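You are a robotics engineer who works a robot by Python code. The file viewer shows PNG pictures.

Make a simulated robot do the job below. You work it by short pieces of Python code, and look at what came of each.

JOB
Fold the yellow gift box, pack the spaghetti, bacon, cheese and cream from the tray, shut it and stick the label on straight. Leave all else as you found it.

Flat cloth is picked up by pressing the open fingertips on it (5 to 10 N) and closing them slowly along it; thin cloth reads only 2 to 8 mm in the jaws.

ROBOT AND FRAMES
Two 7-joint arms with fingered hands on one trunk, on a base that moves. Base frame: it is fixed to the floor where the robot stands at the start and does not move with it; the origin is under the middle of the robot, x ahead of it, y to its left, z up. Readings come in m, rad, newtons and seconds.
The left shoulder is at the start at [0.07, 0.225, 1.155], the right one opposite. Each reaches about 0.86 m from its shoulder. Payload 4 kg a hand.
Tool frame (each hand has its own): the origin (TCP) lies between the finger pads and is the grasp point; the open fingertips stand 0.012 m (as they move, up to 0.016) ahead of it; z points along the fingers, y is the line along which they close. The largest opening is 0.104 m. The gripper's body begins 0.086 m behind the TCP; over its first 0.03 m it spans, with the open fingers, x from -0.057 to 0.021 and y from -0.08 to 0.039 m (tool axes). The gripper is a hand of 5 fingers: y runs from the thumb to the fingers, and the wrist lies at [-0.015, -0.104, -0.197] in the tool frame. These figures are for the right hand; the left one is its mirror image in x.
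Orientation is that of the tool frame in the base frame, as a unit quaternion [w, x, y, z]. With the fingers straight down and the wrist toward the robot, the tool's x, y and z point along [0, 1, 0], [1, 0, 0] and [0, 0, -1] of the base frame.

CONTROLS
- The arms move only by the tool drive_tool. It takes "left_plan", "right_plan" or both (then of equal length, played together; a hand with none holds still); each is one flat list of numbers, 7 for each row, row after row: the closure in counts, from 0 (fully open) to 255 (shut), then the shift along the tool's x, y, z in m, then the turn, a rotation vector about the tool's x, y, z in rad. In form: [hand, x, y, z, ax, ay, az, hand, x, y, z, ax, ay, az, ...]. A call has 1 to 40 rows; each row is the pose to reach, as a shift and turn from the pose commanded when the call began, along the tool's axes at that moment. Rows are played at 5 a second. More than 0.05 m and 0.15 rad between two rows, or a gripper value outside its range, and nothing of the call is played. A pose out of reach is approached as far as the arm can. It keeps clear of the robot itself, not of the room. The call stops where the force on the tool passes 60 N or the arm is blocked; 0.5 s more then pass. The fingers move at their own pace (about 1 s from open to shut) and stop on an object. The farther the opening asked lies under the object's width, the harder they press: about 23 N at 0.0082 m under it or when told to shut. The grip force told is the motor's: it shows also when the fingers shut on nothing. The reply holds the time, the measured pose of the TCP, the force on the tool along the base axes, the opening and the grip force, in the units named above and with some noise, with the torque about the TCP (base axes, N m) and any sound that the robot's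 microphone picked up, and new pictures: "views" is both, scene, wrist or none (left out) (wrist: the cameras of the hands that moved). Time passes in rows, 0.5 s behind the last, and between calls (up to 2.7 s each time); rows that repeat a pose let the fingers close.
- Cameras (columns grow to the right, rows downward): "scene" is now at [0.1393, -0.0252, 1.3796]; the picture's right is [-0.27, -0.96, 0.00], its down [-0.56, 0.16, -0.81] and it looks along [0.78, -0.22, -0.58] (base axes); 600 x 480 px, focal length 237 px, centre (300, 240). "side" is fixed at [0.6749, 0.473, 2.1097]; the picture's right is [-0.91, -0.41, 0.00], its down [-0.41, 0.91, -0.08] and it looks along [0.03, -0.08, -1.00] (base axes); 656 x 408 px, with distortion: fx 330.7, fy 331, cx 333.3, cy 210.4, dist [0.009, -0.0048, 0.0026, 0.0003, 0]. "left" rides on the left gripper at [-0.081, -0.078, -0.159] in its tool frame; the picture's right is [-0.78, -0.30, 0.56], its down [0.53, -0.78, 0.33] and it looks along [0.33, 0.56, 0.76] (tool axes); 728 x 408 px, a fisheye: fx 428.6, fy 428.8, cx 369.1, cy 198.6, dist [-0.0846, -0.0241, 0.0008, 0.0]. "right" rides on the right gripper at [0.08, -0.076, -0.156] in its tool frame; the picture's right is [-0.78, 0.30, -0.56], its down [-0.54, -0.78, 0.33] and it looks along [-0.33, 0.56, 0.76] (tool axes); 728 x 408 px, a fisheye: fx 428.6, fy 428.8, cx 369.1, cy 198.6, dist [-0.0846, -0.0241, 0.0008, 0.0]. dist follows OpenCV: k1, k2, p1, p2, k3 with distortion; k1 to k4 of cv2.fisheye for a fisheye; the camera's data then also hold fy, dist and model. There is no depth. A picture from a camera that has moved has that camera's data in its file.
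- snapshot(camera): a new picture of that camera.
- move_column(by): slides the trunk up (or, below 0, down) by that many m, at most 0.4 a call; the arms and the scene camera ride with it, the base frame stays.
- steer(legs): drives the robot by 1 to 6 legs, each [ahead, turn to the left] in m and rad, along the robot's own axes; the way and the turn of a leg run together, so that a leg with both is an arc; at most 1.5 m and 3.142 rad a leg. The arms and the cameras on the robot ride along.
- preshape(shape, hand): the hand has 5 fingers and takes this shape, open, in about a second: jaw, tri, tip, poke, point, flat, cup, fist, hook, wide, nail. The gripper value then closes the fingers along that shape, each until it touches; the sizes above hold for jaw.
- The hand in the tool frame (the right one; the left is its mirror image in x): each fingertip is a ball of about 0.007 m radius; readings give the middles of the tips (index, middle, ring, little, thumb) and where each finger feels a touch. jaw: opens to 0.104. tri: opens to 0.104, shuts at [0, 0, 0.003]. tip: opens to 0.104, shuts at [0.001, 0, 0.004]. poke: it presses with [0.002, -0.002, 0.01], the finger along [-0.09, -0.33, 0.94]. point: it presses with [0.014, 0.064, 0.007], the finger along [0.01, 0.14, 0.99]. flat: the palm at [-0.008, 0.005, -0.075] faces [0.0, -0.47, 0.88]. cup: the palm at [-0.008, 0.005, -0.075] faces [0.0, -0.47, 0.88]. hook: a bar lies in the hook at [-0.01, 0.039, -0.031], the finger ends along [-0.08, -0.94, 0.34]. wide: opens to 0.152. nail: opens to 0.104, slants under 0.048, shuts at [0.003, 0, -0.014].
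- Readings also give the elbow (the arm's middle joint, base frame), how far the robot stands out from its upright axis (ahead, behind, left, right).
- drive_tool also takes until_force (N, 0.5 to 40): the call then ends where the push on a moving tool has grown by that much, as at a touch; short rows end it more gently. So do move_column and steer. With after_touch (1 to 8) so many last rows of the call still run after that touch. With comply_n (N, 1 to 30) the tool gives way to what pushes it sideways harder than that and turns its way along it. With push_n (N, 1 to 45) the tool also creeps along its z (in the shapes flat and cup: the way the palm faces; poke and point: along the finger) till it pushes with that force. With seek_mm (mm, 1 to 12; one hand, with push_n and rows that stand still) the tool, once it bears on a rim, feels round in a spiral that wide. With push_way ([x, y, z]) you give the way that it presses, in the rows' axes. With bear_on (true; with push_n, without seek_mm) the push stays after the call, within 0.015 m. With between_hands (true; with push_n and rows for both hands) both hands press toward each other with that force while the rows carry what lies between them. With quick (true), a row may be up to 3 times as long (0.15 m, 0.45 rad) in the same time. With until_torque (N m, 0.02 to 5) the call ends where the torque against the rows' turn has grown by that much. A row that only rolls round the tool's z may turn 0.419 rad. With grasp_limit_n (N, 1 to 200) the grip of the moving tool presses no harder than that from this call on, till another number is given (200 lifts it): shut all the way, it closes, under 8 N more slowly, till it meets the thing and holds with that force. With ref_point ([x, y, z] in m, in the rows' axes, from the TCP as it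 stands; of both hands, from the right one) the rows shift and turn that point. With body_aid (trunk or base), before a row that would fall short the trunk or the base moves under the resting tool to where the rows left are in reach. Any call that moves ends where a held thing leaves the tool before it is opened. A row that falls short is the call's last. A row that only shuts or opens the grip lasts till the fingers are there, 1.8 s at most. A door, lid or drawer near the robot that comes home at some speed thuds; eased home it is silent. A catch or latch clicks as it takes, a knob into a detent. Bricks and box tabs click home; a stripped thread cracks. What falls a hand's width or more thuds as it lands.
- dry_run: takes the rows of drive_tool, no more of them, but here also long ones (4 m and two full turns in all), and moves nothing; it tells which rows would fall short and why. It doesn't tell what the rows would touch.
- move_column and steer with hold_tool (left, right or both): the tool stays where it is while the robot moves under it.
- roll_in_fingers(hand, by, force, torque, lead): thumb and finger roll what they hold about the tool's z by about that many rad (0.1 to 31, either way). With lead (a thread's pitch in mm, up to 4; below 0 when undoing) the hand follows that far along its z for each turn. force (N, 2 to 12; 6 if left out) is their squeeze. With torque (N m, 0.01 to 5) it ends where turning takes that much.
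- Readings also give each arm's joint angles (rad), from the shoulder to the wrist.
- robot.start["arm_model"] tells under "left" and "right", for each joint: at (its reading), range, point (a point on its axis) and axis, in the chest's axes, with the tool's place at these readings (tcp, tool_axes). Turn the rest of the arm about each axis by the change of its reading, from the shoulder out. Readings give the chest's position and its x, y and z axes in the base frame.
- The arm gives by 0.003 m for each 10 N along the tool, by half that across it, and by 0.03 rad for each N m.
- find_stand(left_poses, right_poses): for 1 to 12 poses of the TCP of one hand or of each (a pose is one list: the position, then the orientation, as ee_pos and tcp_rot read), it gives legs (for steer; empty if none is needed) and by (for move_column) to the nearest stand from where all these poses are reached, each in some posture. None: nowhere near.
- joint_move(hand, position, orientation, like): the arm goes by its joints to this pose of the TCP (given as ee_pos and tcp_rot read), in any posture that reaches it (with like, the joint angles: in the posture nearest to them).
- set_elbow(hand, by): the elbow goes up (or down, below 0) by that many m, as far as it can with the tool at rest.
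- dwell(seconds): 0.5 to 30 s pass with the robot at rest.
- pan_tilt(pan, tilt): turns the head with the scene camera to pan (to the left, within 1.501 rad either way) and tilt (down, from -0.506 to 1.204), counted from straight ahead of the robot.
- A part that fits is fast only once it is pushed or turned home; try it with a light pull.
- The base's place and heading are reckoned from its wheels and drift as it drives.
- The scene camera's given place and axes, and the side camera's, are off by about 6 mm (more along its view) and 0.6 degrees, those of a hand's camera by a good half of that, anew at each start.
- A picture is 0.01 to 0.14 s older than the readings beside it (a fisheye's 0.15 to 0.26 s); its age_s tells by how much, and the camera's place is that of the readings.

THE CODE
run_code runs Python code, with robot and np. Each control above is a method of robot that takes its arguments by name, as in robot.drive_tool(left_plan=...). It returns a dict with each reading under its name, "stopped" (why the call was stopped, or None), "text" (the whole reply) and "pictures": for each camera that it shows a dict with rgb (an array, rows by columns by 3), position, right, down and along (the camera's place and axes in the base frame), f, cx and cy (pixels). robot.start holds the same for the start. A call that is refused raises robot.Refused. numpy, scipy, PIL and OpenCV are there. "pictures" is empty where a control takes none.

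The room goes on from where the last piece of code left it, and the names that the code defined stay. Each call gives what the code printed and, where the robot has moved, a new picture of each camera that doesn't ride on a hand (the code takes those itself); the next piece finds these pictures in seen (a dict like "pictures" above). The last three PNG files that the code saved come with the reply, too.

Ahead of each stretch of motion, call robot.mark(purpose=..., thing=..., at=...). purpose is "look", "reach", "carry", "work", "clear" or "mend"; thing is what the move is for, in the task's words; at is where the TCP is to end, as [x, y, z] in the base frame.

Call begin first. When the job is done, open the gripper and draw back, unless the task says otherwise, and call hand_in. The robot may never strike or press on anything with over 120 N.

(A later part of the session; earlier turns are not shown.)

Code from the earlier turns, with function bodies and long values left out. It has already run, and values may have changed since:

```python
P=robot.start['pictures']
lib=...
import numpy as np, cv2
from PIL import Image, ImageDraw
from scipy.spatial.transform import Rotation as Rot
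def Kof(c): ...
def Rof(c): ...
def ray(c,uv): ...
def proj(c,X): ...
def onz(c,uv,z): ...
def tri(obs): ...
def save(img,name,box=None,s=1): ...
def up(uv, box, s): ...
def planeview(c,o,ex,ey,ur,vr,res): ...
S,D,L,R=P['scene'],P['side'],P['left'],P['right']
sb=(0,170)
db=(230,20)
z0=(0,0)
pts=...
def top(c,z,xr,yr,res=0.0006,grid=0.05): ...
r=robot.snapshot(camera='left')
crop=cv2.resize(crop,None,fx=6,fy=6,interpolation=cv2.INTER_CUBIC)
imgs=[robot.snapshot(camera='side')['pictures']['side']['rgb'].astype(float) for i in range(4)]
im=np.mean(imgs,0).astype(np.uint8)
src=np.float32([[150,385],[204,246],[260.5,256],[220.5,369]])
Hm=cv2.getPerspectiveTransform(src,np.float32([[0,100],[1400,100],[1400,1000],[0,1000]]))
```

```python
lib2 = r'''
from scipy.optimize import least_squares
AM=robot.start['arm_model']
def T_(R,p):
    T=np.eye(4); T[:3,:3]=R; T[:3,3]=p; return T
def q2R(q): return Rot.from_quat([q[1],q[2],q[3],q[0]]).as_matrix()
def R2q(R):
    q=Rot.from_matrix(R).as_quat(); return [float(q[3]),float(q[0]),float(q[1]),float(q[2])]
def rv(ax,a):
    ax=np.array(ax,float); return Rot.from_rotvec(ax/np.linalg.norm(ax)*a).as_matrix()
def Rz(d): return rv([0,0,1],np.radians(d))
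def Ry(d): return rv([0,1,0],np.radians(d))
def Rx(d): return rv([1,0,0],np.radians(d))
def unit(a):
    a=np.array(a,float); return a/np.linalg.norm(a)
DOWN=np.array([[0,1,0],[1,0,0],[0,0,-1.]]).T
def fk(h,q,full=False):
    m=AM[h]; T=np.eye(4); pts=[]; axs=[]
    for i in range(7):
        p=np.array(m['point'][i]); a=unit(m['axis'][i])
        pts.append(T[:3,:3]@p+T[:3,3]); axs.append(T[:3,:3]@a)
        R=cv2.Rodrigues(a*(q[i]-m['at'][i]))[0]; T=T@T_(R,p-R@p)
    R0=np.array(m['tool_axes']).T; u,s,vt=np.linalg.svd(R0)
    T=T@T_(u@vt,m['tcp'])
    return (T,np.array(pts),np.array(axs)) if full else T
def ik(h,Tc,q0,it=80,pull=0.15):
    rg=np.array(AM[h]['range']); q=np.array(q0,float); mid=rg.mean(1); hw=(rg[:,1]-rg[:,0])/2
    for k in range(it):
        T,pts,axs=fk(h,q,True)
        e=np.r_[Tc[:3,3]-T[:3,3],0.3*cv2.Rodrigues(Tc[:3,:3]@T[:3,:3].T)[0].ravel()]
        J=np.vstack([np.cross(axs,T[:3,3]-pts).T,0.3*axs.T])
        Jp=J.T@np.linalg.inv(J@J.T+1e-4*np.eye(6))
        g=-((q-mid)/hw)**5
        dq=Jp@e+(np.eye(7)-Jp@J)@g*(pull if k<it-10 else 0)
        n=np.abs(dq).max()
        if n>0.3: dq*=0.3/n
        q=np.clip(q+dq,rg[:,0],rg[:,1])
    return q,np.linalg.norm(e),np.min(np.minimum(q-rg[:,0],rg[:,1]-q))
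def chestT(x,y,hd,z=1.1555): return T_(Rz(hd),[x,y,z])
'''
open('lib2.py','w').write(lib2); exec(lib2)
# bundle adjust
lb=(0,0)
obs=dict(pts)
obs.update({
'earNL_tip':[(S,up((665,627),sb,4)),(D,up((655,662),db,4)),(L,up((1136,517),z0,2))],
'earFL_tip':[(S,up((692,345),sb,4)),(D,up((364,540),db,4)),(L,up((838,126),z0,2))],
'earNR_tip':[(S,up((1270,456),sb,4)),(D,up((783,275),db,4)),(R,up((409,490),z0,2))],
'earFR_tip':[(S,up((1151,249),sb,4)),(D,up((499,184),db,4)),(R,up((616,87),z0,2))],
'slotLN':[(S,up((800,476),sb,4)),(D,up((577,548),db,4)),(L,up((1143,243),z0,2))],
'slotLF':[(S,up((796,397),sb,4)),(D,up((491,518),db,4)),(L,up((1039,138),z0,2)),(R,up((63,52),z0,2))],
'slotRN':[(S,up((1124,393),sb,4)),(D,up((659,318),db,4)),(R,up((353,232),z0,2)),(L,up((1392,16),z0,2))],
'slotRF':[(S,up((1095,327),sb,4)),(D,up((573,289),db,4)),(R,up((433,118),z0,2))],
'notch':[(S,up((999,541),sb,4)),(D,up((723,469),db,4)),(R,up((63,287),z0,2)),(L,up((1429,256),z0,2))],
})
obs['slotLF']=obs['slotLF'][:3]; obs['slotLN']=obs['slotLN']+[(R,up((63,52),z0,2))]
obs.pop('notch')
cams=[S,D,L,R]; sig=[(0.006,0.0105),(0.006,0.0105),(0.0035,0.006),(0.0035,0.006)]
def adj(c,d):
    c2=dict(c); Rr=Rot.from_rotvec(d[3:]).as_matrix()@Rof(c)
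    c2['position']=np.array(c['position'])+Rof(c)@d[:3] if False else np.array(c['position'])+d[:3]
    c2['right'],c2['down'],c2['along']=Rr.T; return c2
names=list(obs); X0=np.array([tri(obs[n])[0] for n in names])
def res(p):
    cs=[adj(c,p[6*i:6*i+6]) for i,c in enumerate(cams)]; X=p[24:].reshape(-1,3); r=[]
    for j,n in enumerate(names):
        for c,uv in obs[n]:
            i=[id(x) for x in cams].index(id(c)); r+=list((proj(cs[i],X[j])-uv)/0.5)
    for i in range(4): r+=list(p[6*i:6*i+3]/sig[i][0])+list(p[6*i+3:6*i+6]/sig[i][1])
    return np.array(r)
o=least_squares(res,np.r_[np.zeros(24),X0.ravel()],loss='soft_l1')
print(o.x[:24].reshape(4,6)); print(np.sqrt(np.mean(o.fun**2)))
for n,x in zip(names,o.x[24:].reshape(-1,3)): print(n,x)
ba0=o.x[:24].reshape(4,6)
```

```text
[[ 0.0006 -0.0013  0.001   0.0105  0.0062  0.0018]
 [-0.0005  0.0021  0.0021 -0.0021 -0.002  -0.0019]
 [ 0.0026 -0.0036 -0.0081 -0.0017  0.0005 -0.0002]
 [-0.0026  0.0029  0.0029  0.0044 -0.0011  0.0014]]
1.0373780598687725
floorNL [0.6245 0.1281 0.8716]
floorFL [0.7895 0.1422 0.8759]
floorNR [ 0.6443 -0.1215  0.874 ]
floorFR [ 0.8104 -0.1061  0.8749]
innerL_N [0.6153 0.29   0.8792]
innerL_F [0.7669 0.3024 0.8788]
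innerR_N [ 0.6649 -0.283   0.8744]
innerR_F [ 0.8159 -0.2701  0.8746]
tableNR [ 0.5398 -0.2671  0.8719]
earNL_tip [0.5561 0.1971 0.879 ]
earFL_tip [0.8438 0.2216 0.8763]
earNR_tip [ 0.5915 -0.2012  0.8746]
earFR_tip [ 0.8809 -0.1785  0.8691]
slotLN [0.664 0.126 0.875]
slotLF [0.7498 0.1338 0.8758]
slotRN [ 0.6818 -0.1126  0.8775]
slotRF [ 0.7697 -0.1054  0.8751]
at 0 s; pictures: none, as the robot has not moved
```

```python
ZT=0.872
def boxT(x,y,hd,z=ZT): return T_(Rz(hd),[x,y,z])
B0=boxT(0.717,0.0105,4.8); B1=boxT(0.661,-0.132,-20.5)
HW,HL,HH=0.083,0.125,0.078
f_t=unit([0,0.88,0.47]); n_t=unit([0,-0.47,0.88])
def flatR(f,n):
    f=unit(f); n=unit(np.array(n)-np.dot(n,f)*f)
    return np.array([np.cross(f,n),f,n]).T@np.array([[1,0,0],f_t,n_t])
def poseat(R,p,tp): return T_(R,np.array(p)-R@np.array(tp))
tipF=np.array([-0.011,0.106,-0.02])
def backwall(phi,B):
    a=np.radians(phi); r=np.array([np.cos(a),0,np.sin(a)]); n=np.array([-np.sin(a),0,np.cos(a)])
    return B@poseat(flatR([0,1,0],n),np.array([HW,-0.1,0])+0.055*r-0.008*n,tipF)
def frontwall(phi,B):
    a=np.radians(phi); r=np.array([-np.cos(a),0,np.sin(a)]); n=np.array([np.sin(a),0,np.cos(a)])
    return B@poseat(flatR([0,1,0],-n),np.array([-HW,-0.1,0])+0.055*r-0.008*n,tipF)
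holdL=T_(Rz(-30)@DOWN,[-0.047,-0.006,0.013])
for bx,cz in [(0.18,1.1555),(0.18,1.25),(0.18,1.08)]:
    Ci=np.linalg.inv(chestT(bx,0,0,cz)); print('---',bx,cz)
    q=AM['left']['at']
    for B in (B0,B1):
        q,e,m=ik('left',Ci@B@holdL,q); print('L',q.round(2),round(e,4),round(m,2))
    q=AM['right']['at']
    for phi in (120,90,45,0):
        q,e,m=ik('right',Ci@backwall(phi,B1),q); print('Rb',phi,q.round(2),round(e,4),round(m,2),(np.linalg.inv(Ci)@np.r_[fk('right',q,True)[1][3],1])[:3].round(2))
    q=AM['right']['at']
    for phi in (0,45,90,125):
        q,e,m=ik('right',Ci@frontwall(phi,B1),q); print('Rf',phi,q.round(2),round(e,4),round(m,2),(np.linalg.inv(Ci)@np.r_[fk('right',q,True)[1][3],1])[:3].round(2))
save(P['side']['rgb'],'a.png',(380,0,656,300),4)
for z in (0.2,0.3,0.4): print(onz(D,[(449,178),(480,166),(520,190)],z))
```

```text
--- 0.18 1.1555
L [ 1.08  0.47 -1.27  2.    0.66 -1.43  0.96] 0.0 0.51
L [ 1.22  0.22 -1.45  1.88  0.81 -1.23  0.79] 0.0 0.62
Rb 120 [ 0.37  0.46  0.37  1.29 -1.39  2.01 -3.  ] 0.142 0.0 [ 0.37 -0.38  0.89]
Rb 90 [ 0.44  0.58  0.15  1.08 -1.09  2.01 -3.  ] 0.0158 0.0 [ 0.39 -0.41  0.92]
Rb 45 [ 0.58  0.68 -0.29  0.74 -0.59  1.91 -2.55] 0.0 0.1 [ 0.41 -0.43  0.95]
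Rb 0 [ 0.5   0.67 -0.38  0.71 -0.32  1.68 -1.93] 0.0 0.32 [ 0.39 -0.42  0.93]
Rf 0 [-0.53  1.72 -0.54  2.12 -2.79 -0.57 -2.77] 0.0 0.07 [ 0.28 -0.55  1.18]
Rf 45 [-0.93  2.13 -0.3   2.04 -2.6  -1.02 -2.15] 0.0 0.22 [ 0.4  -0.51  1.24]
Rf 90 [-1.1   2.18 -0.13  1.85 -2.6  -1.43 -1.35] 0.0 0.05 [ 0.43 -0.5   1.22]
Rf 125 [-1.15  2.19  0.02  1.7  -2.47 -1.69 -0.8 ] 0.0632 0.0 [ 0.43 -0.49  1.22]
--- 0.18 1.25
L [ 0.68  0.39 -1.08  1.89  0.37 -1.35  0.73] 0.0 0.63
L [ 0.85  0.2  -1.33  1.77  0.55 -1.2   0.58] 0.0 0.6
Rb 120 [ 0.37  0.48  0.24  0.99 -1.51  2.01 -3.  ] 0.2452 0.0 [ 0.37 -0.38  0.99]
Rb 90 [ 0.54  0.52  0.09  0.65 -1.31  2.01 -3.  ] 0.1373 0.0 [ 0.41 -0.39  1.01]
Rb 45 [ 0.82  0.51 -0.24  0.05 -0.97  2.01 -2.92] 0.0398 0.0 [ 0.48 -0.38  1.07]
Rb 0 [ 0.72  0.47 -0.14  0.05 -0.76  2.01 -2.14] 0.0322 0.0 [ 0.46 -0.37  1.04]
Rf 0 [ 0.65  1.4  -1.8   1.85 -2.86 -0.6  -2.82] 0.0016 0.0 [ 0.29 -0.55  1.19]
Rf 45 [ 1.46  1.29 -2.57  1.79 -2.86 -0.92 -1.92] 0.051 0.0 [ 0.35 -0.54  1.22]
Rf 90 [ 1.35  1.17 -2.5   1.59 -2.86 -1.35 -1.17] 0.0121 0.0 [ 0.38 -0.52  1.2 ]
Rf 125 [ 0.97  1.14 -2.05  1.39 -2.83 -1.58 -0.53] 0.0 0.03 [ 0.37 -0.52  1.16]
--- 0.18 1.08
L [ 1.42  0.49 -1.4   2.03  0.93 -1.41  1.08] 0.0 0.48
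L [ 1.5   0.22 -1.49  1.91  1.04 -1.21  0.87] 0.0 0.6
Rb 120 [ 0.42  0.51  0.38  1.45 -1.27  2.01 -3.  ] 0.0695 0.0 [ 0.38 -0.39  0.83]
Rb 90 [ 0.46  0.72  0.05  1.25 -0.87  1.89 -2.89] 0.0 0.11 [ 0.38 -0.44  0.87]
Rb 45 [ 0.52  0.75 -0.18  1.02 -0.53  1.77 -2.35] 0.0 0.24 [ 0.39 -0.45  0.88]
Rb 0 [ 0.4   0.76 -0.24  1.04 -0.31  1.49 -1.77] 0.0 0.52 [ 0.36 -0.45  0.86]
Rf 0 [ 2.71  2.57 -2.49  2.3  -1.44  1.56 -3.  ] 0.3387 0.0 [ 0.15 -0.41  0.83]
Rf 45 [ 2.92  2.57 -2.49  2.2  -1.16  1.91 -3.  ] 0.1134 0.0 [ 0.2  -0.42  0.81]
Rf 90 [ 2.79  2.32 -2.57  2.01 -0.66  1.58 -2.92] 0.0689 0.0 [ 0.19 -0.47  0.87]
Rf 125 [ 0.67  1.53 -1.29  1.86  0.19  1.39 -3.  ] 0.0719 0.0 [ 0.27 -0.55  1.06]
[[ 0.2059 -0.1265  0.2   ]
 [ 0.0688 -0.2674  0.2   ]
 [-0.1956 -0.2327  0.2   ]]
[[ 0.2304 -0.0951  0.3   ]
 [ 0.1005 -0.2286  0.3   ]
 [-0.15   -0.1958  0.3   ]]
[[ 0.255  -0.0637  0.4   ]
 [ 0.1322 -0.1899  0.4   ]
 [-0.1045 -0.1588  0.4   ]]
at 0 s; pictures: a.png
```

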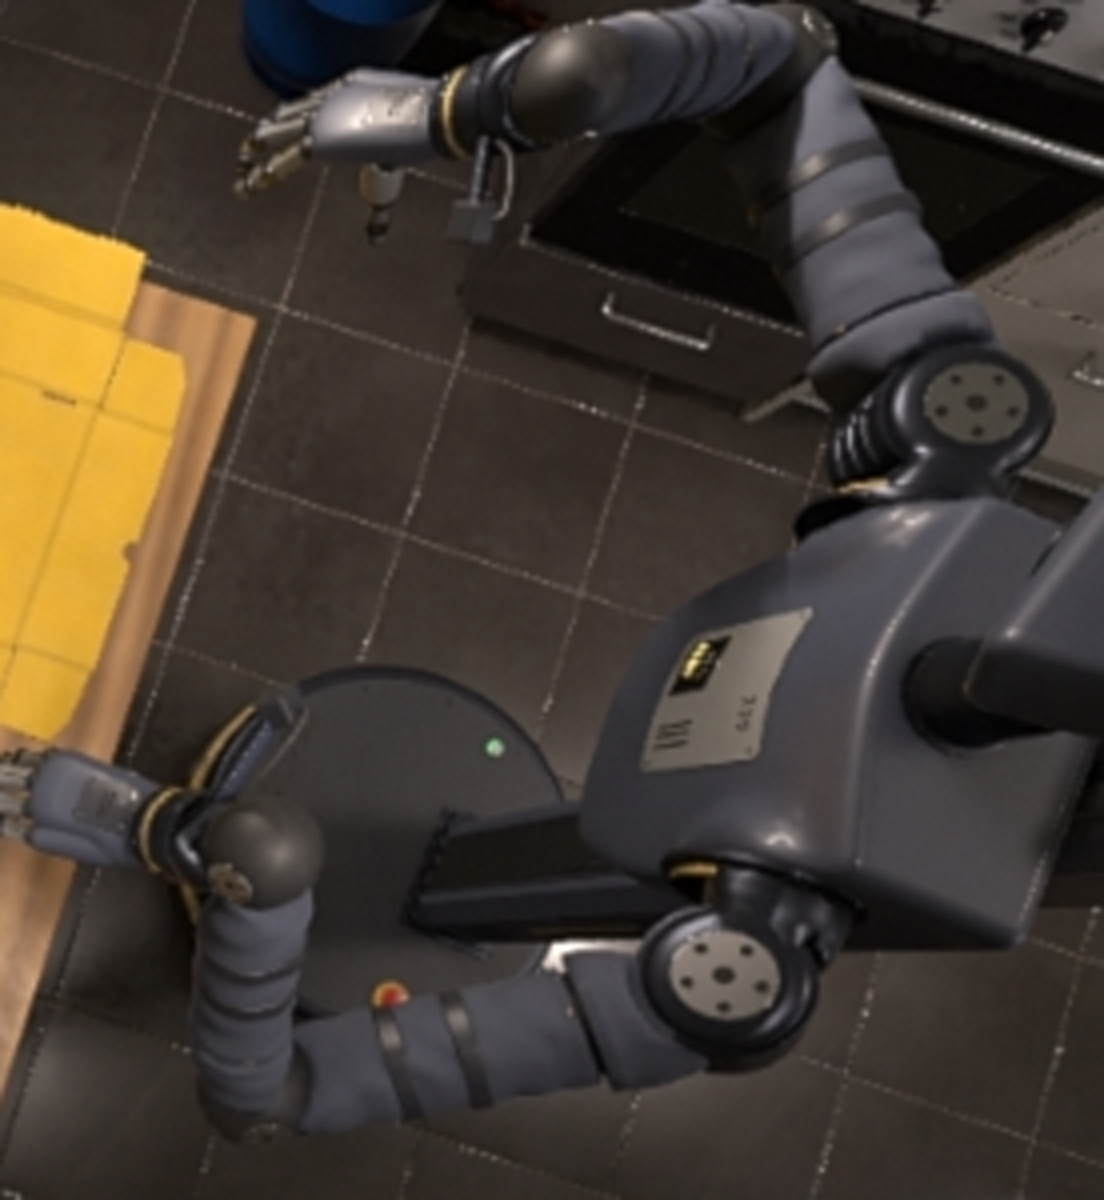

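```python
import time
TN=np.array([0.5398,-0.2671]); TH=4.8
def tabT(a,b,rot): 
    p=TN+Rz(TH)[:2,:2]@[a,b]; return boxT(p[0],p[1],TH+rot)
def Rv(d): return Ry(d)
def sidepose(pitch,p,B,tip=(0,0.058,0.003)):
    R=Rx(pitch)@Rz(90)@DOWN
    return B@poseat(R,p,tip)
def frontflat(phi,B,yaw=35):
    a=np.radians(phi); r=np.array([-np.cos(a),0,np.sin(a)]); n=np.array([np.sin(a),0,np.cos(a)])
    R=Rz(yaw)@Ry(8+phi*0.2)@flatR([1,0,0],[0,0,-1])
    return B@poseat(R,np.array([-HW,-0.04,0])+0.055*r-0.008*n,tipF)
Bf=tabT(0.11,0.263,0)
for cz in (1.1555,):
    Ci=np.linalg.inv(chestT(0,0,0,cz))
    for yaw in (20,40):
        q=AM['right']['at']
        for phi in (0,60,130):
            q,e,m=ik('right',Ci@frontflat(phi,Bf,yaw),q); print('Rf',yaw,phi,q.round(2),round(e,4),round(m,2))
    q=AM['left']['at']
    for B in (B0,Bf):
        q,e,m=ik('left',Ci@B@T_(Rz(-90)@DOWN,[0,0.045,0.013]),q); print('L',q.round(2),round(e,4),round(m,2))
t=time.time()
for rot in (-30,-45):
    b0=0.123*np.sin(np.radians(-rot))+0.09*np.cos(np.radians(rot))-0.016
    B=tabT(0.13,b0,rot)
    for st in [(0.2,0,0),(0.2,-0.1,0),(0.2,-0.04,-15)]:
        for cz in (1.1555,1.07):
            Ci=np.linalg.inv(chestT(*st,cz)); out=[]
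            q=np.array([0.4,0.76,-0.24,1.04,-0.31,1.49,-1.77])
            for phi in (0,60,90,125):
                q,e,m=ik('right',Ci@backwall(phi,B),q,40); out.append(round(m if e<0.002 else -e,2))
            for q0 in ([0.4,1.0,-0.5,1.8,-1.5,1.2,-2.3],[0.4,1.0,-0.5,1.8,1.5,-1.2,0.8]):
                q=np.array(q0); out.append('|')
                for pit,p in ((55,(0,-0.26,-0.02)),(35,(0,-0.135,0.14)),(0,(0,-0.1,0.035))):
                    q,e,m=ik('right',Ci@sidepose(pit,p,B),q,40); out.append(round(m if e<0.002 else -e,2))
            out.append('|')
            for roll in (0,30):
                q,e,m=ik('left',Ci@B@T_(Ry(-roll)@Rz(-90)@DOWN,[0,0.045,0.013]),AM['left']['at'],40); out.append(round(m if e<0.002 else -e,2))
            print(rot,round(b0,3),st,cz,*out)
print(time.time()-t)
```

```text
Rf 20 0 [-0.18  0.38 -0.48  2.38 -2.86  1.05 -2.89] 0.0936 0.0
Rf 20 60 [ 1.12  0.84 -1.5   2.42 -2.7   1.3  -1.92] 0.0 0.09
Rf 20 130 [ 1.58  0.71 -1.71  2.1  -2.12  1.17 -2.05] 0.0 0.41
Rf 40 0 [ 0.4   1.02 -1.01  2.25 -2.75  0.59 -2.59] 0.0 0.12
Rf 40 60 [ 1.24  1.05 -1.56  2.31 -2.36  0.81 -2.44] 0.0 0.21
Rf 40 130 [ 1.6   0.82 -1.73  2.   -1.86  0.94 -2.65] 0.0 0.35
L [ 1.44 -0.09 -0.7   0.03  1.32 -1.37 -1.47] 0.0184 0.0
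L [ 2.97 -0.4  -0.59  0.03  1.43 -1.92 -3.  ] 1.148 0.0
-30 0.123 (0.2, 0, 0) 1.1555 0.47 0.19 0.0 -0.14 | -0.56 -0.26 -0.2 | 0.26 0.44 0.33 | 0.53 0.71
-30 0.123 (0.2, 0, 0) 1.07 0.66 0.3 0.2 -0.05 | -0.44 -0.18 -0.16 | 0.3 0.42 0.33 | 0.53 0.67
-30 0.123 (0.2, -0.1, 0) 1.1555 0.72 0.39 0.09 -0.1 | -0.49 -0.23 -0.08 | 0.46 0.21 0.22 | 0.52 0.58
-30 0.123 (0.2, -0.1, 0) 1.07 0.91 0.5 0.32 -0.02 | -0.39 -0.14 -0.06 | 0.5 0.18 0.21 | 0.47 0.53
-30 0.123 (0.2, -0.04, -15) 1.1555 0.52 0.26 -0.0 -0.14 | -0.52 -0.27 -0.17 | 0.39 0.49 0.47 | 0.56 0.41
-30 0.123 (0.2, -0.04, -15) 1.07 0.72 0.36 0.19 -0.06 | -0.42 -0.19 -0.14 | 0.45 0.46 0.47 | 0.51 0.37
-45 0.135 (0.2, 0, 0) 1.1555 0.77 0.41 0.12 -0.09 | -0.49 -0.22 -0.01 | 0.44 0.08 0.08 | 0.47 0.69
-45 0.135 (0.2, 0, 0) 1.07 0.81 0.52 0.36 -0.01 | -0.38 -0.1 -0.03 | 0.0 0.05 0.07 | 0.42 0.68
-45 0.135 (0.2, -0.1, 0) 1.1555 0.85 0.49 0.17 -0.08 | -0.48 -0.13 0.0 | 0.54 -0.09 -0.03 | 0.42 0.69
-45 0.135 (0.2, -0.1, 0) 1.07 0.59 0.52 0.39 0.02 | -0.07 -0.11 -0.01 | 0.28 -0.11 -0.01 | 0.37 0.62
-45 0.135 (0.2, -0.04, -15) 1.1555 0.86 0.46 0.13 -0.09 | -0.48 -0.19 0.01 | 0.63 0.11 0.22 | 0.47 0.56
-45 0.135 (0.2, -0.04, -15) 1.07 0.86 0.64 0.37 -0.01 | -0.38 -0.1 0.03 | 0.47 0.08 0.21 | 0.42 0.52
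5.363819122314453
at 0 s; pictures: none, as the robot has not moved
```

```python
lib3 = r'''
from scipy.interpolate import PchipInterpolator, CubicSpline
from scipy.spatial.transform import Slerp
ST=dict(robot.start); GR={'left':0,'right':0}; PICS={}
def upd(r,show=True,hands=('left','right')):
    for k,v in r.items():
        if k!='pictures': ST[k]=v
    for k,v in r.get('pictures',{}).items(): PICS[k]=v
    if show:
        print('t',r.get('time'),'stopped:',r.get('stopped'))
        for h in hands:
            if h+'_ee_pos' in r: print(' ',h,np.array(r[h+'_ee_pos']),'F',r.get(h+'_ft_force'),'M',r.get(h+'_torque'),'gap',r.get(h+'_finger_gap'),'gf',r.get(h+'_grasp_force'),'q',np.round(r.get(h+'_joint angles'),2))
        known=('time','_ee_pos','_tcp_rot','_ft_force','_torque','_finger_gap','_grasp_force','_shape','_fingertips','_joint angles','_elbow','trunk travel','robot x','stands out','chest ','head pan')
        for l in r['text'].split('\n'):
            if not any(k in l.split(':')[0] for k in known): print('  >',l)
    return r
def pose(h): return T_(q2R(ST[h+'_tcp_rot']),ST[h+'_ee_pos'])
def chest(): 
    u,s,vt=np.linalg.svd(np.array(ST['chest axes']).T); return T_(u@vt,ST['chest position'])
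def tips(h): 
    T=pose(h); return np.array(ST[h+'_fingertips'])@T[:3,:3].T+T[:3,3]
def app(T,p): return np.array(p)@T[:3,:3].T+T[:3,3]
inv=np.linalg.inv
def ang(A,B): return np.linalg.norm(Rot.from_matrix(A[:3,:3].T@B[:3,:3]).as_rotvec())
def dense(Ts,v=0.04,w=0.12,n=None,ease=True,tp=(0,0,0),gs=None):
    tp=np.array(tp,float); Ts=list(Ts)
    Pp=np.array([app(T,tp) for T in Ts])
    d=np.array([max(np.linalg.norm(Ts[i+1][:3,3]-Ts[i][:3,3])/v,np.linalg.norm(Pp[i+1]-Pp[i])/v,ang(Ts[i],Ts[i+1])/w,1e-3) for i in range(len(Ts)-1)])
    s=np.r_[0,np.cumsum(d)]; f=PchipInterpolator(s,Pp); sl=Slerp(s,Rot.from_matrix([T[:3,:3] for T in Ts]))
    fixed=n is not None
    if n is None: n=max(1,int(np.ceil(s[-1]))+(2 if ease and s[-1]>1.5 else 0))
    while True:
        wts=np.ones(n)
        if ease and n>=4: wts[0]=0.45; wts[-1]=0.3; wts[1]=0.85; wts[-2]=0.7
        ss=np.minimum(np.cumsum(wts)/wts.sum()*s[-1],s[-1]); Rs=sl(ss).as_matrix()
        out=[T_(R,p-R@tp) for R,p in zip(Rs,f(ss))]
        al=[Ts[0]]+out
        ok=all(np.linalg.norm(b[:3,3]-a[:3,3])<0.049 and ang(a,b)<0.147 for a,b in zip(al,al[1:]))
        if ok or fixed: break
        n+=1
    if gs is not None: return out,list(np.interp(ss,s,gs))
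    return out
def rows(h,Ts,g=None,T0=None):
    T0=pose(h) if T0 is None else T0; out=[]
    g=GR[h] if g is None else g
    gl=[g]*len(Ts) if np.isscalar(g) else g
    for T,gg in zip(Ts,gl):
        Dl=inv(T0)@T; out+=[float(np.clip(gg,0,255))]+[float(x) for x in Dl[:3,3]]+[float(x) for x in Rot.from_matrix(Dl[:3,:3]).as_rotvec()]
    return out
def drive(left=None,right=None,gl=None,gr=None,show=True,**kw):
    a={}
    if left is not None: a['left_plan']=rows('left',left,gl)
    if right is not None: a['right_plan']=rows('right',right,gr)
    r=robot.drive_tool(**a,**kw)
    for h in ('left','right'):
        if h+'_plan' in a: GR[h]=a[h+'_plan'][-7]
    return upd(r,show,[h for h in ('left','right') if h+'_plan' in a])
def dry(left=None,right=None):
    a={}
    if left is not None: a['left_plan']=rows('left',left)
    if right is not None: a['right_plan']=rows('right',right)
    r=robot.dry_run(**a); print('dry:',r['text']); return r
def chk(h,Ts,q=None,C=None):
    q=np.array(ST[h+'_joint angles']) if q is None else q; Ci=inv(chest() if C is None else C); o=[]
    for T in Ts:
        q,e,m=ik(h,Ci@T,q,25,0.05); o.append(round(m if e<0.002 else -e,2))
    print('margins',*o,'q',q.round(2)); return q
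def mark(p,thing,T):
    at=T[:3,3] if np.ndim(T)==2 else T
    robot.mark(purpose=p,thing=thing,at=[float(x) for x in at])
def snap(c):
    PICS[c]=robot.snapshot(camera=c)['pictures'][c]; return PICS[c]
def shifted(T,d):
    T=T.copy(); T[:3,3]+=np.array(d); return T
'''
open('lib3.py','w').write(lib3); exec(lib3)
print(robot.start['left_tcp_rot'],robot.start['left_ee_pos'])
H0=B0@T_(Rz(-48)@Ry(0.7)@DOWN,[0.024,0.048,0.003+0.0105])
print(H0)
pathL=dense([pose('left'),shifted(H0,[-0.03,0.035,0.07]),shifted(H0,[0,0,0.012])])
print(len(pathL)); chk('left',pathL); dry(left=pathL)
```

```text
[0.0, 0.707, 0.707, 0.0] [0.544, 0.277, 1.0737]
[[ 0.6845  0.7289 -0.0089  0.7369]
 [ 0.729  -0.6845  0.0084  0.0603]
 [ 0.     -0.0122 -0.9999  0.8855]
 [ 0.      0.      0.      1.    ]]
11
margins 0.13 0.25 0.37 0.47 0.56 0.65 0.72 0.74 0.66 0.59 0.57 q [ 1.28  0.16 -1.    0.74  1.19 -1.08 -0.33]
dry: every row is in reach
left fingertips at the last pose, as now bent (base frame): [[0.775, 0.017, 0.894], [0.787, 0.029, 0.893], [0.799, 0.041, 0.897], [0.808, 0.053, 0.916], [0.693, 0.102, 0.897]]
at 0 s; pictures: scene, side
```

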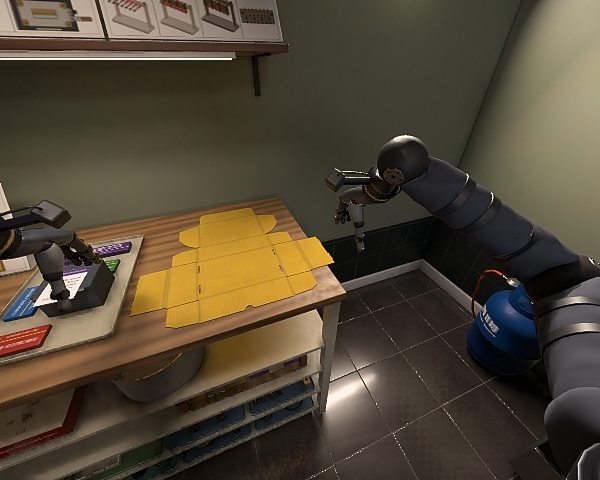

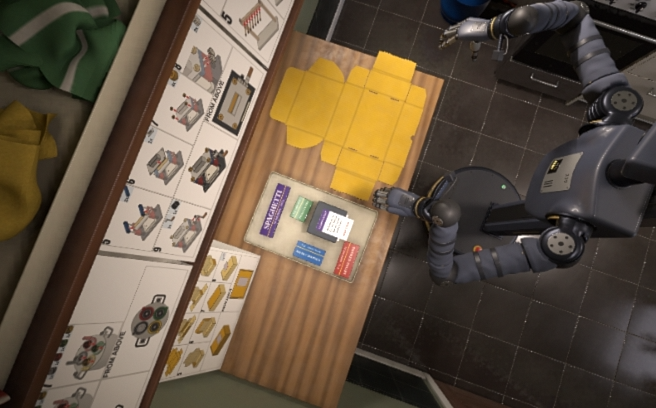

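```python
H0=B0@T_(Rz(-48)@Ry(-0.7)@DOWN,[0.024,0.048,0.003+0.0105])
pathL=dense([pose('left'),shifted(H0,[-0.03,0.035,0.07]),shifted(H0,[0,0,0.012])])
mark('reach','floor of the yellow gift box',H0)
r=drive(left=pathL,views='both')
L1=PICS['left']
r=drive(left=[shifted(H0,[0,0,0.012-0.004*i]) for i in range(1,7)],until_force=4,views='wrist')
print(r['text']); print(tips('left'))
save(PICS['left']['rgb'],'a.png',None,2)
```

```text
t 2.7 stopped: None
  left [0.7348 0.0631 0.8971] F [-0.1, -0.2, -0.1] M [-0.01, -0.02, -0.02] gap 0.1035 gf 0.0 q [ 1.19  0.13 -0.74  0.79  0.97 -1.17 -0.37]
  > left joints allow a turn about the tool's z of: [0.349, -1.745]
t 4.0 stopped: stopped in row 4 (left hand): the force on the tool changed by as much as was asked; the commanded pose now lies on the row's line, as far along as the tool got
  left [0.7379 0.0571 0.894 ] F [0.9, 0.6, 1.1] M [-0.01, -0.04, -0.04] gap 0.1042 gf 0.2 q [ 1.18  0.12 -0.73  0.77  0.97 -1.14 -0.39]
  > left_touch: [-, [0.0097, 0.0625, 0.0111], -, -, [0.0003, -0.0604, 0.0084]]
  > left joints allow a turn about the tool's z of: [0.349, -1.571]
  > stopped in row 4 (left hand): the force on the tool changed by as much as was asked; the commanded pose now lies on the row's line, as far along as the tool got
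time: 4.0
left_ee_pos: [0.7379, 0.0571, 0.894]
left_tcp_rot: [0.011, 0.917, 0.398, 0.002]
left_ft_force: [0.9, 0.6, 1.1]
left_torque: [-0.01, -0.04, -0.04]
left_finger_gap: 0.1042
left_grasp_force: 0.2
left_shape: jaw
left_fingertips: [[-0.0063, 0.0577, 0.0035], [0.0109, 0.0595, 0.0042], [0.0279, 0.0606, 0.0001], [0.0429, 0.0574, -0.0195], [-0.0002, -0.0606, 0.0028]]
left_touch: [-, [0.0097, 0.0625, 0.0111], -, -, [0.0003, -0.0604, 0.0084]]
left_joint angles: [1.185, 0.115, -0.73, 0.766, 0.967, -1.138, -0.387]
left_elbow: [0.3782, 0.2497, 1.0428]
right_ee_pos: [0.5509, -0.2623, 1.0697]
right_tcp_rot: [0.0, 0.707, 0.707, 0.0]
right_ft_force: [-0.8, -0.6, -0.2]
right_torque: [-0.01, 0.0, 0.02]
right_finger_gap: 0.1034
right_grasp_force: 0.0
right_shape: jaw
right_fingertips: [[0.0056, 0.0578, 0.0025], [-0.0114, 0.0579, 0.0041], [-0.0285, 0.0589, -0.0001], [-0.0431, 0.0569, -0.019], [0.0, -0.0593, 0.0018]]
right_joint angles: [1.311, 0.941, -0.864, 1.932, -2.054, 1.658, -2.356]
right_elbow: [0.2751, -0.4809, 1.114]
left joints allow a turn about the tool's z of: [0.349, -1.571]
trunk travel left (down, up): [-0.649, 0.291]
robot x, y, heading: [-0.0028, -0.0017, 0.003]
stands out: [0.819, 0.27, 0.328, 0.562]
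chest position: [0.0003, -0.0006, 1.1543]
chest axes: [[1.0, 0.0, 0.0002], [0.0, 1.0, 0.0], [-0.0002, 0.0, 1.0]]
head pan, tilt: [-0.276, 0.62]
stopped in row 4 (left hand): the force on the tool changed by as much as was asked; the commanded pose now lies on the row's line, as far along as the tool got
[[0.7758 0.013  0.8918]
 [0.7889 0.0244 0.891 ]
 [0.8012 0.0361 0.8951]
 [0.8089 0.0496 0.9145]
 [0.6935 0.0983 0.8899]]
at 4 s; pictures: scene, side, a.png
```

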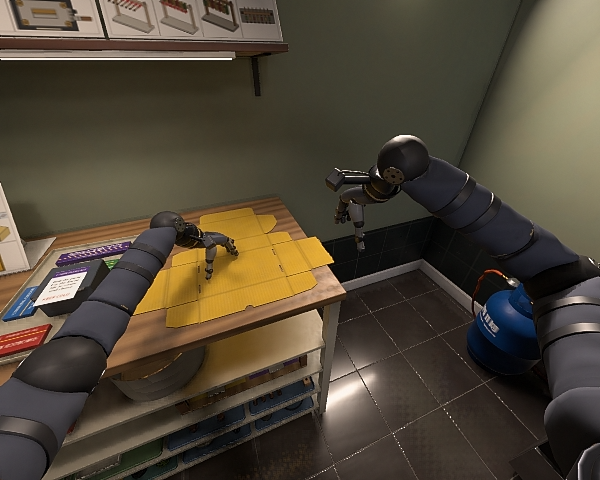

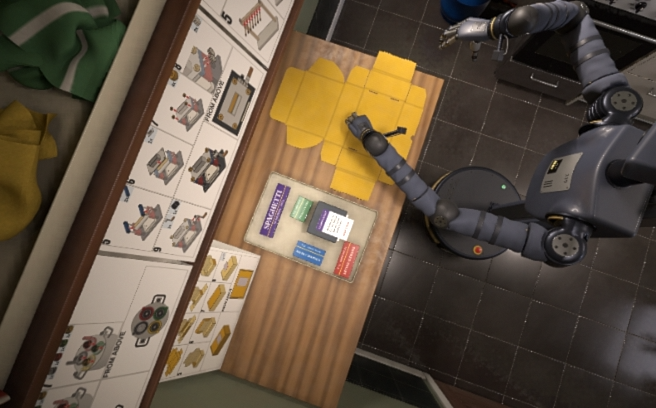

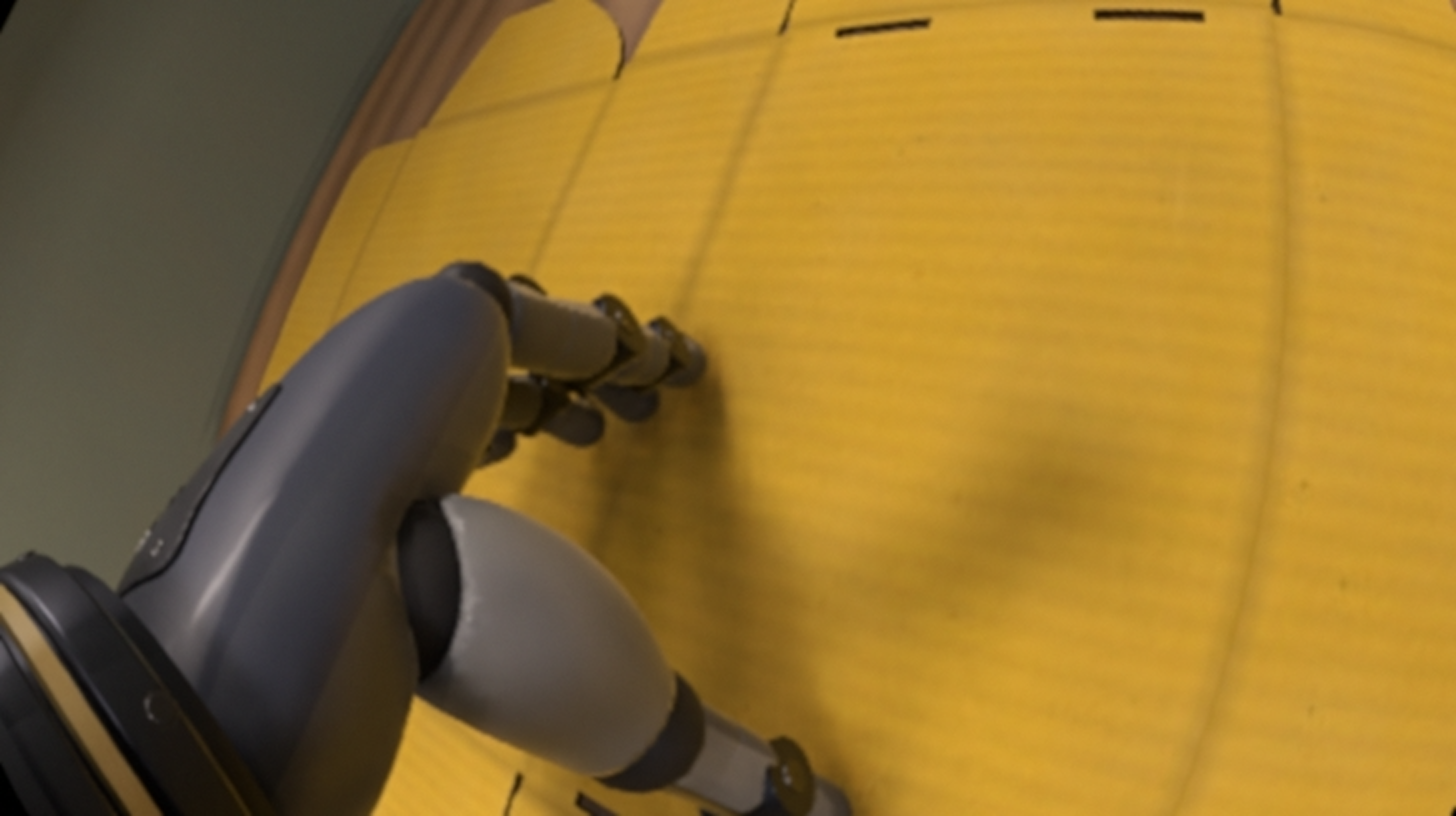

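```python
L2=PICS['left']
save(L1['rgb'],'a.png',None,2)
def boxview(c,B,z,ur,vr,res=0.0004,grid=0.02):
    o=app(B,[ur[1],vr[1],z])
    im=Image.fromarray(planeview(c,o,-B[:3,1],-B[:3,0],(0,vr[1]-vr[0]),(0,ur[1]-ur[0]),res)); d=ImageDraw.Draw(im)
    if grid:
        for x in np.arange(np.ceil(ur[0]/grid)*grid,ur[1],grid):
            v=(ur[1]-x)/res; d.text((2,v-5),'%.3f'%x,fill=(0,255,255))
            for y in np.arange(np.ceil(vr[0]/grid)*grid,vr[1],grid):
                u=(vr[1]-y)/res; d.line([(u-2,v),(u+2,v)],fill=(0,160,255)); d.line([(u,v-2),(u,v+2)],fill=(0,160,255))
        for y in np.arange(np.ceil(vr[0]/grid)*grid,vr[1],grid):
            u=(vr[1]-y)/res; d.text((u-12,2),'%.2f'%y,fill=(0,255,255))
    return im
ZT=0.8805
Bx=boxT(0.717,0.0105,4.8,ZT)
boxview(L,Bx,0.003,(-0.2,0.26),(-0.16,0.32)).save('b.png')
boxview(R,Bx,0.003,(-0.2,0.26),(-0.32,0.16)).save('c.png')
```

```text
at 4 s; pictures: a.png, b.png, c.png
```

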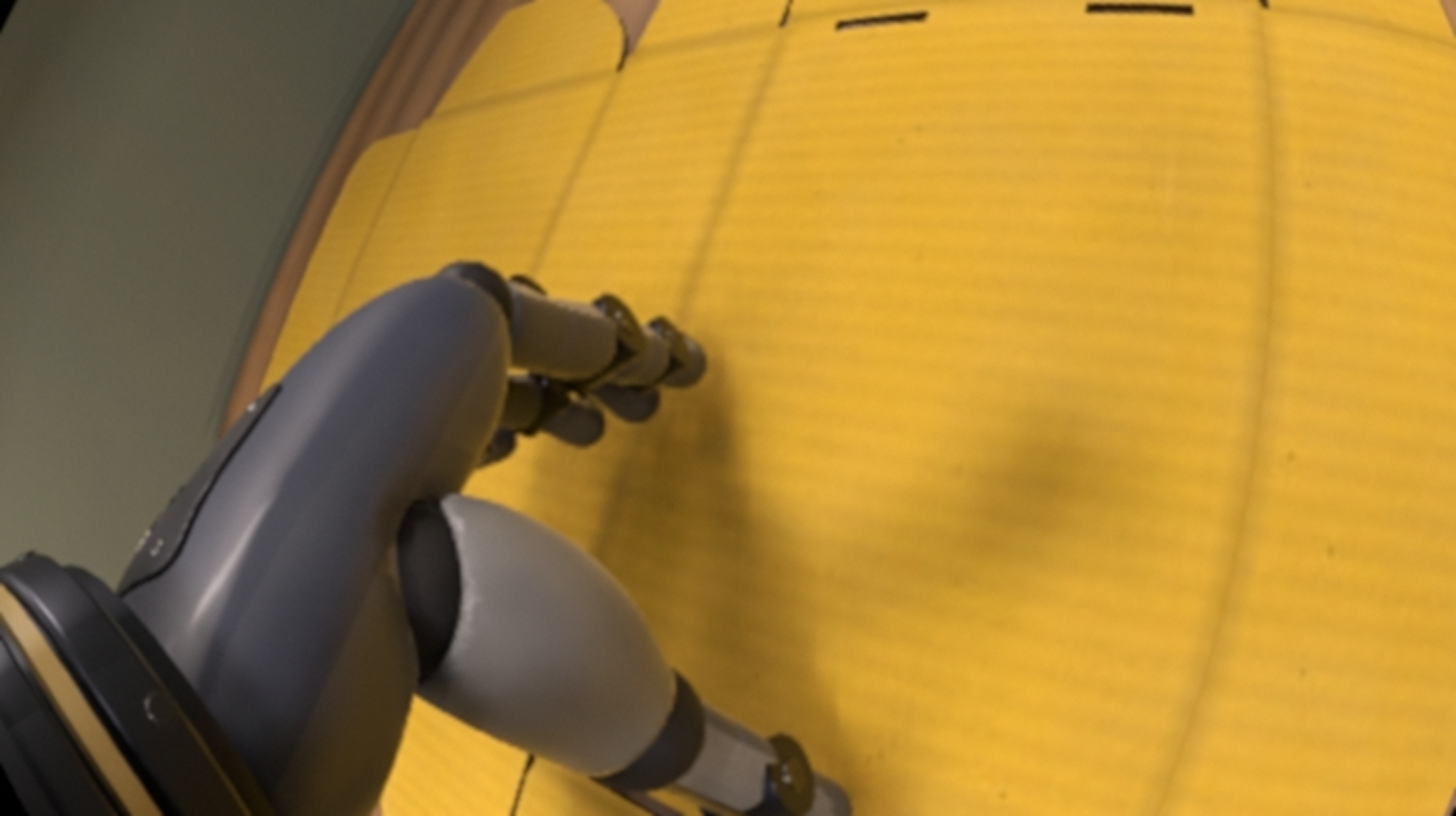

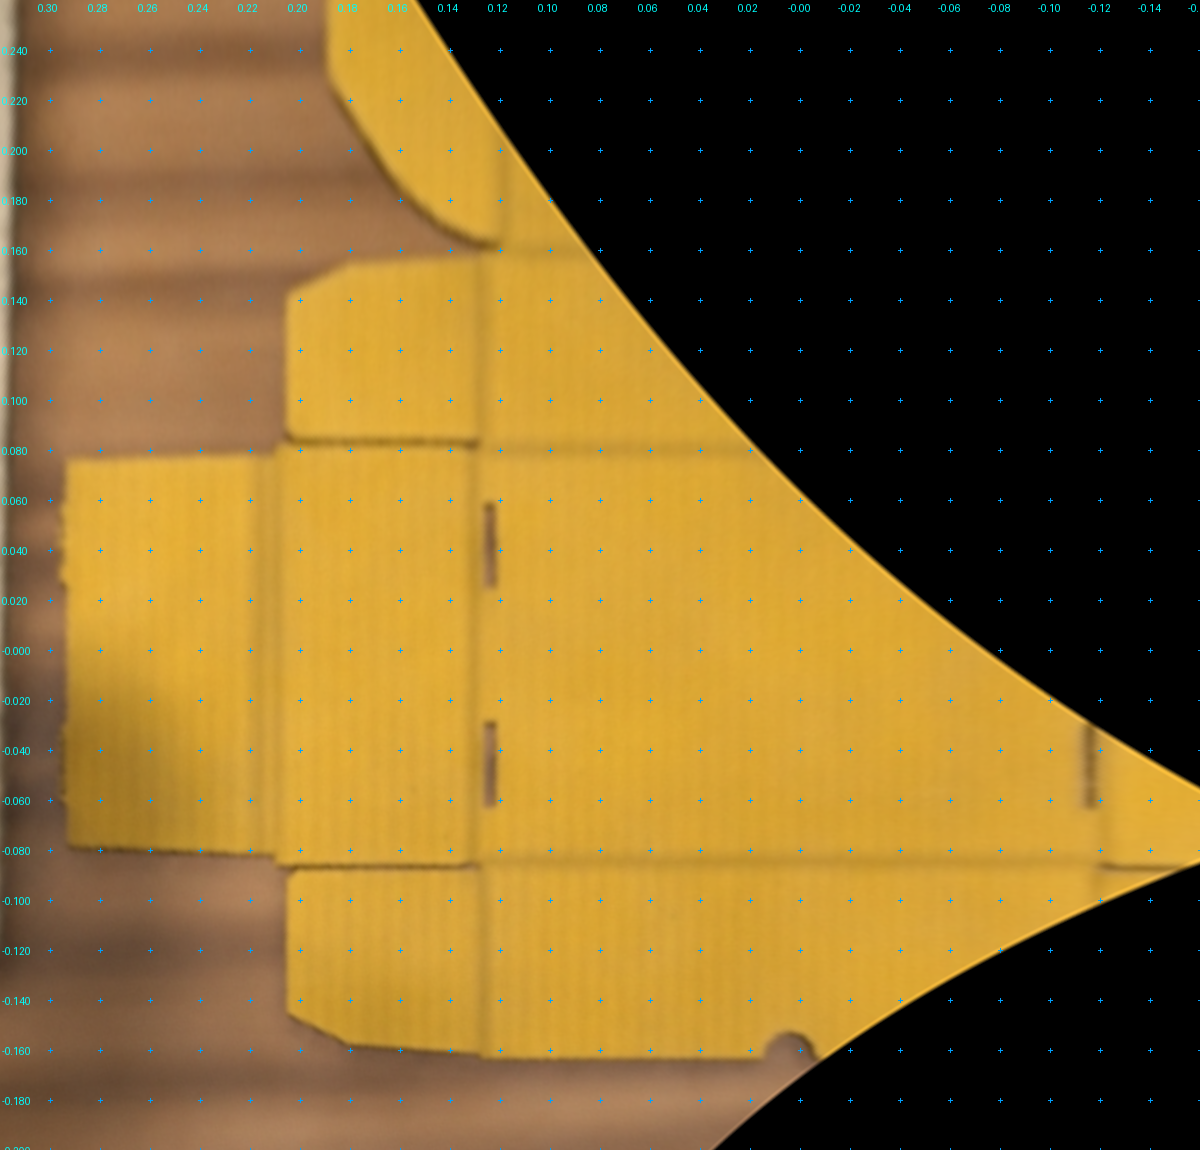

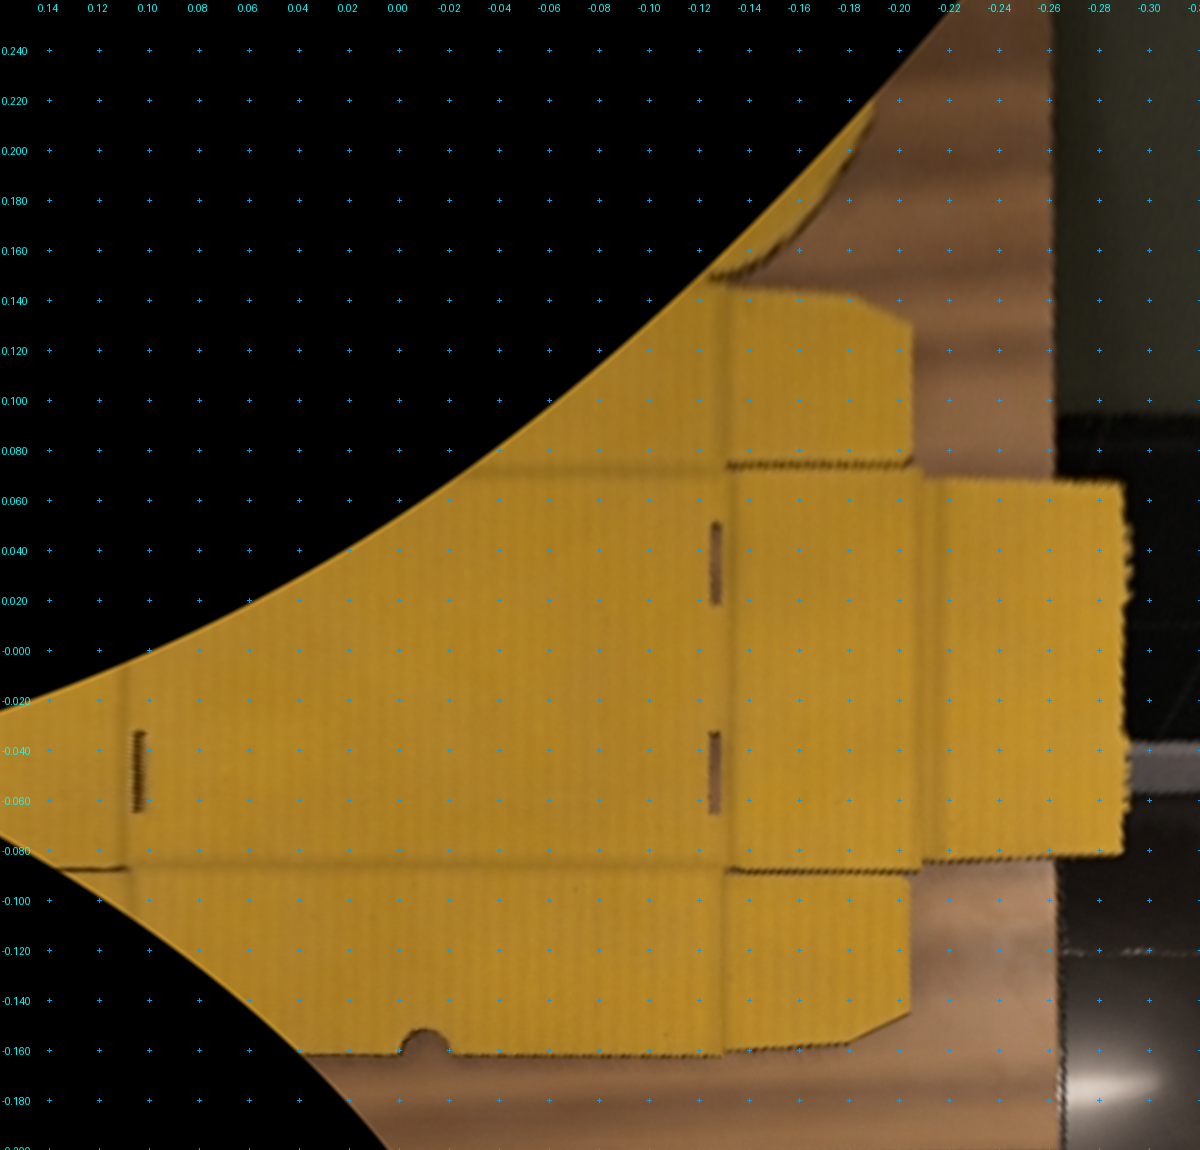

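```python
def draw(c,pts3=None,lines=None,box=None,s=2,col=(255,0,0),rad=None):
    img=c['rgb']; box=box or (0,0,img.shape[1],img.shape[0])
    im=Image.fromarray(cv2.resize(np.ascontiguousarray(img[box[1]:box[3],box[0]:box[2]]),None,fx=s,fy=s,interpolation=cv2.INTER_CUBIC)); d=ImageDraw.Draw(im)
    f=lambda X:(np.atleast_2d(proj(c,X))-box[:2]+0.5)*s-0.5
    if pts3 is not None:
        for X in pts3:
            u,v=f(X)[0]; rr=3 if rad is None else rad*c['f']*s/np.linalg.norm(np.array(X)-c['position'])
            d.ellipse([u-rr,v-rr,u+rr,v+rr],outline=col)
    for ln in (lines or []):
        ln=np.array(ln); 
        for a,b in zip(ln,ln[1:]):
            X=np.linspace(a,b,12)
            if ((X-c['position'])@np.array(c['along'])).min()<0.01: continue
            d.line([tuple(x) for x in f(X)],fill=col)
    return im
def side_by(ims,name):
    W=sum(i.width for i in ims); Hh=max(i.height for i in ims); o=Image.new('RGB',(W,Hh)); x=0
    for i in ims: o.paste(i,(x,0)); x+=i.width
    o.save(name)
Rn=snap('right'); Ln=snap('left'); Sn=snap('scene'); Dn=snap('side')
side_by([draw(Ln,tips('left'),box=(220,120,460,408),s=3,rad=0.007),draw(Rn,tips('right'),box=(270,120,510,408),s=3,rad=0.007)],'a.png')
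al=np.r_[tips('left'),tips('right')]
side_by([draw(Sn,al,box=(180,215,260,295),s=9,rad=0.007),draw(Sn,al,box=(315,185,395,265),s=9,rad=0.007)],'b.png')
side_by([draw(Dn,al,box=(325,95,405,175),s=9,rad=0.007),draw(Dn,al,box=(425,5,505,85),s=9,rad=0.007)],'c.png')
for h in ('left','right'):
    T=chest()@fk(h,ST[h+'_joint angles']); print(h,T[:3,3]-pose(h)[:3,3],ang(T,pose(h)))
```

```text
left [ 0.0005  0.0007 -0.0004] 0.002109564119778221
right [0.0009 0.0003 0.0004] 0.0006174912160089524
at 4 s; pictures: a.png, b.png, c.png
```

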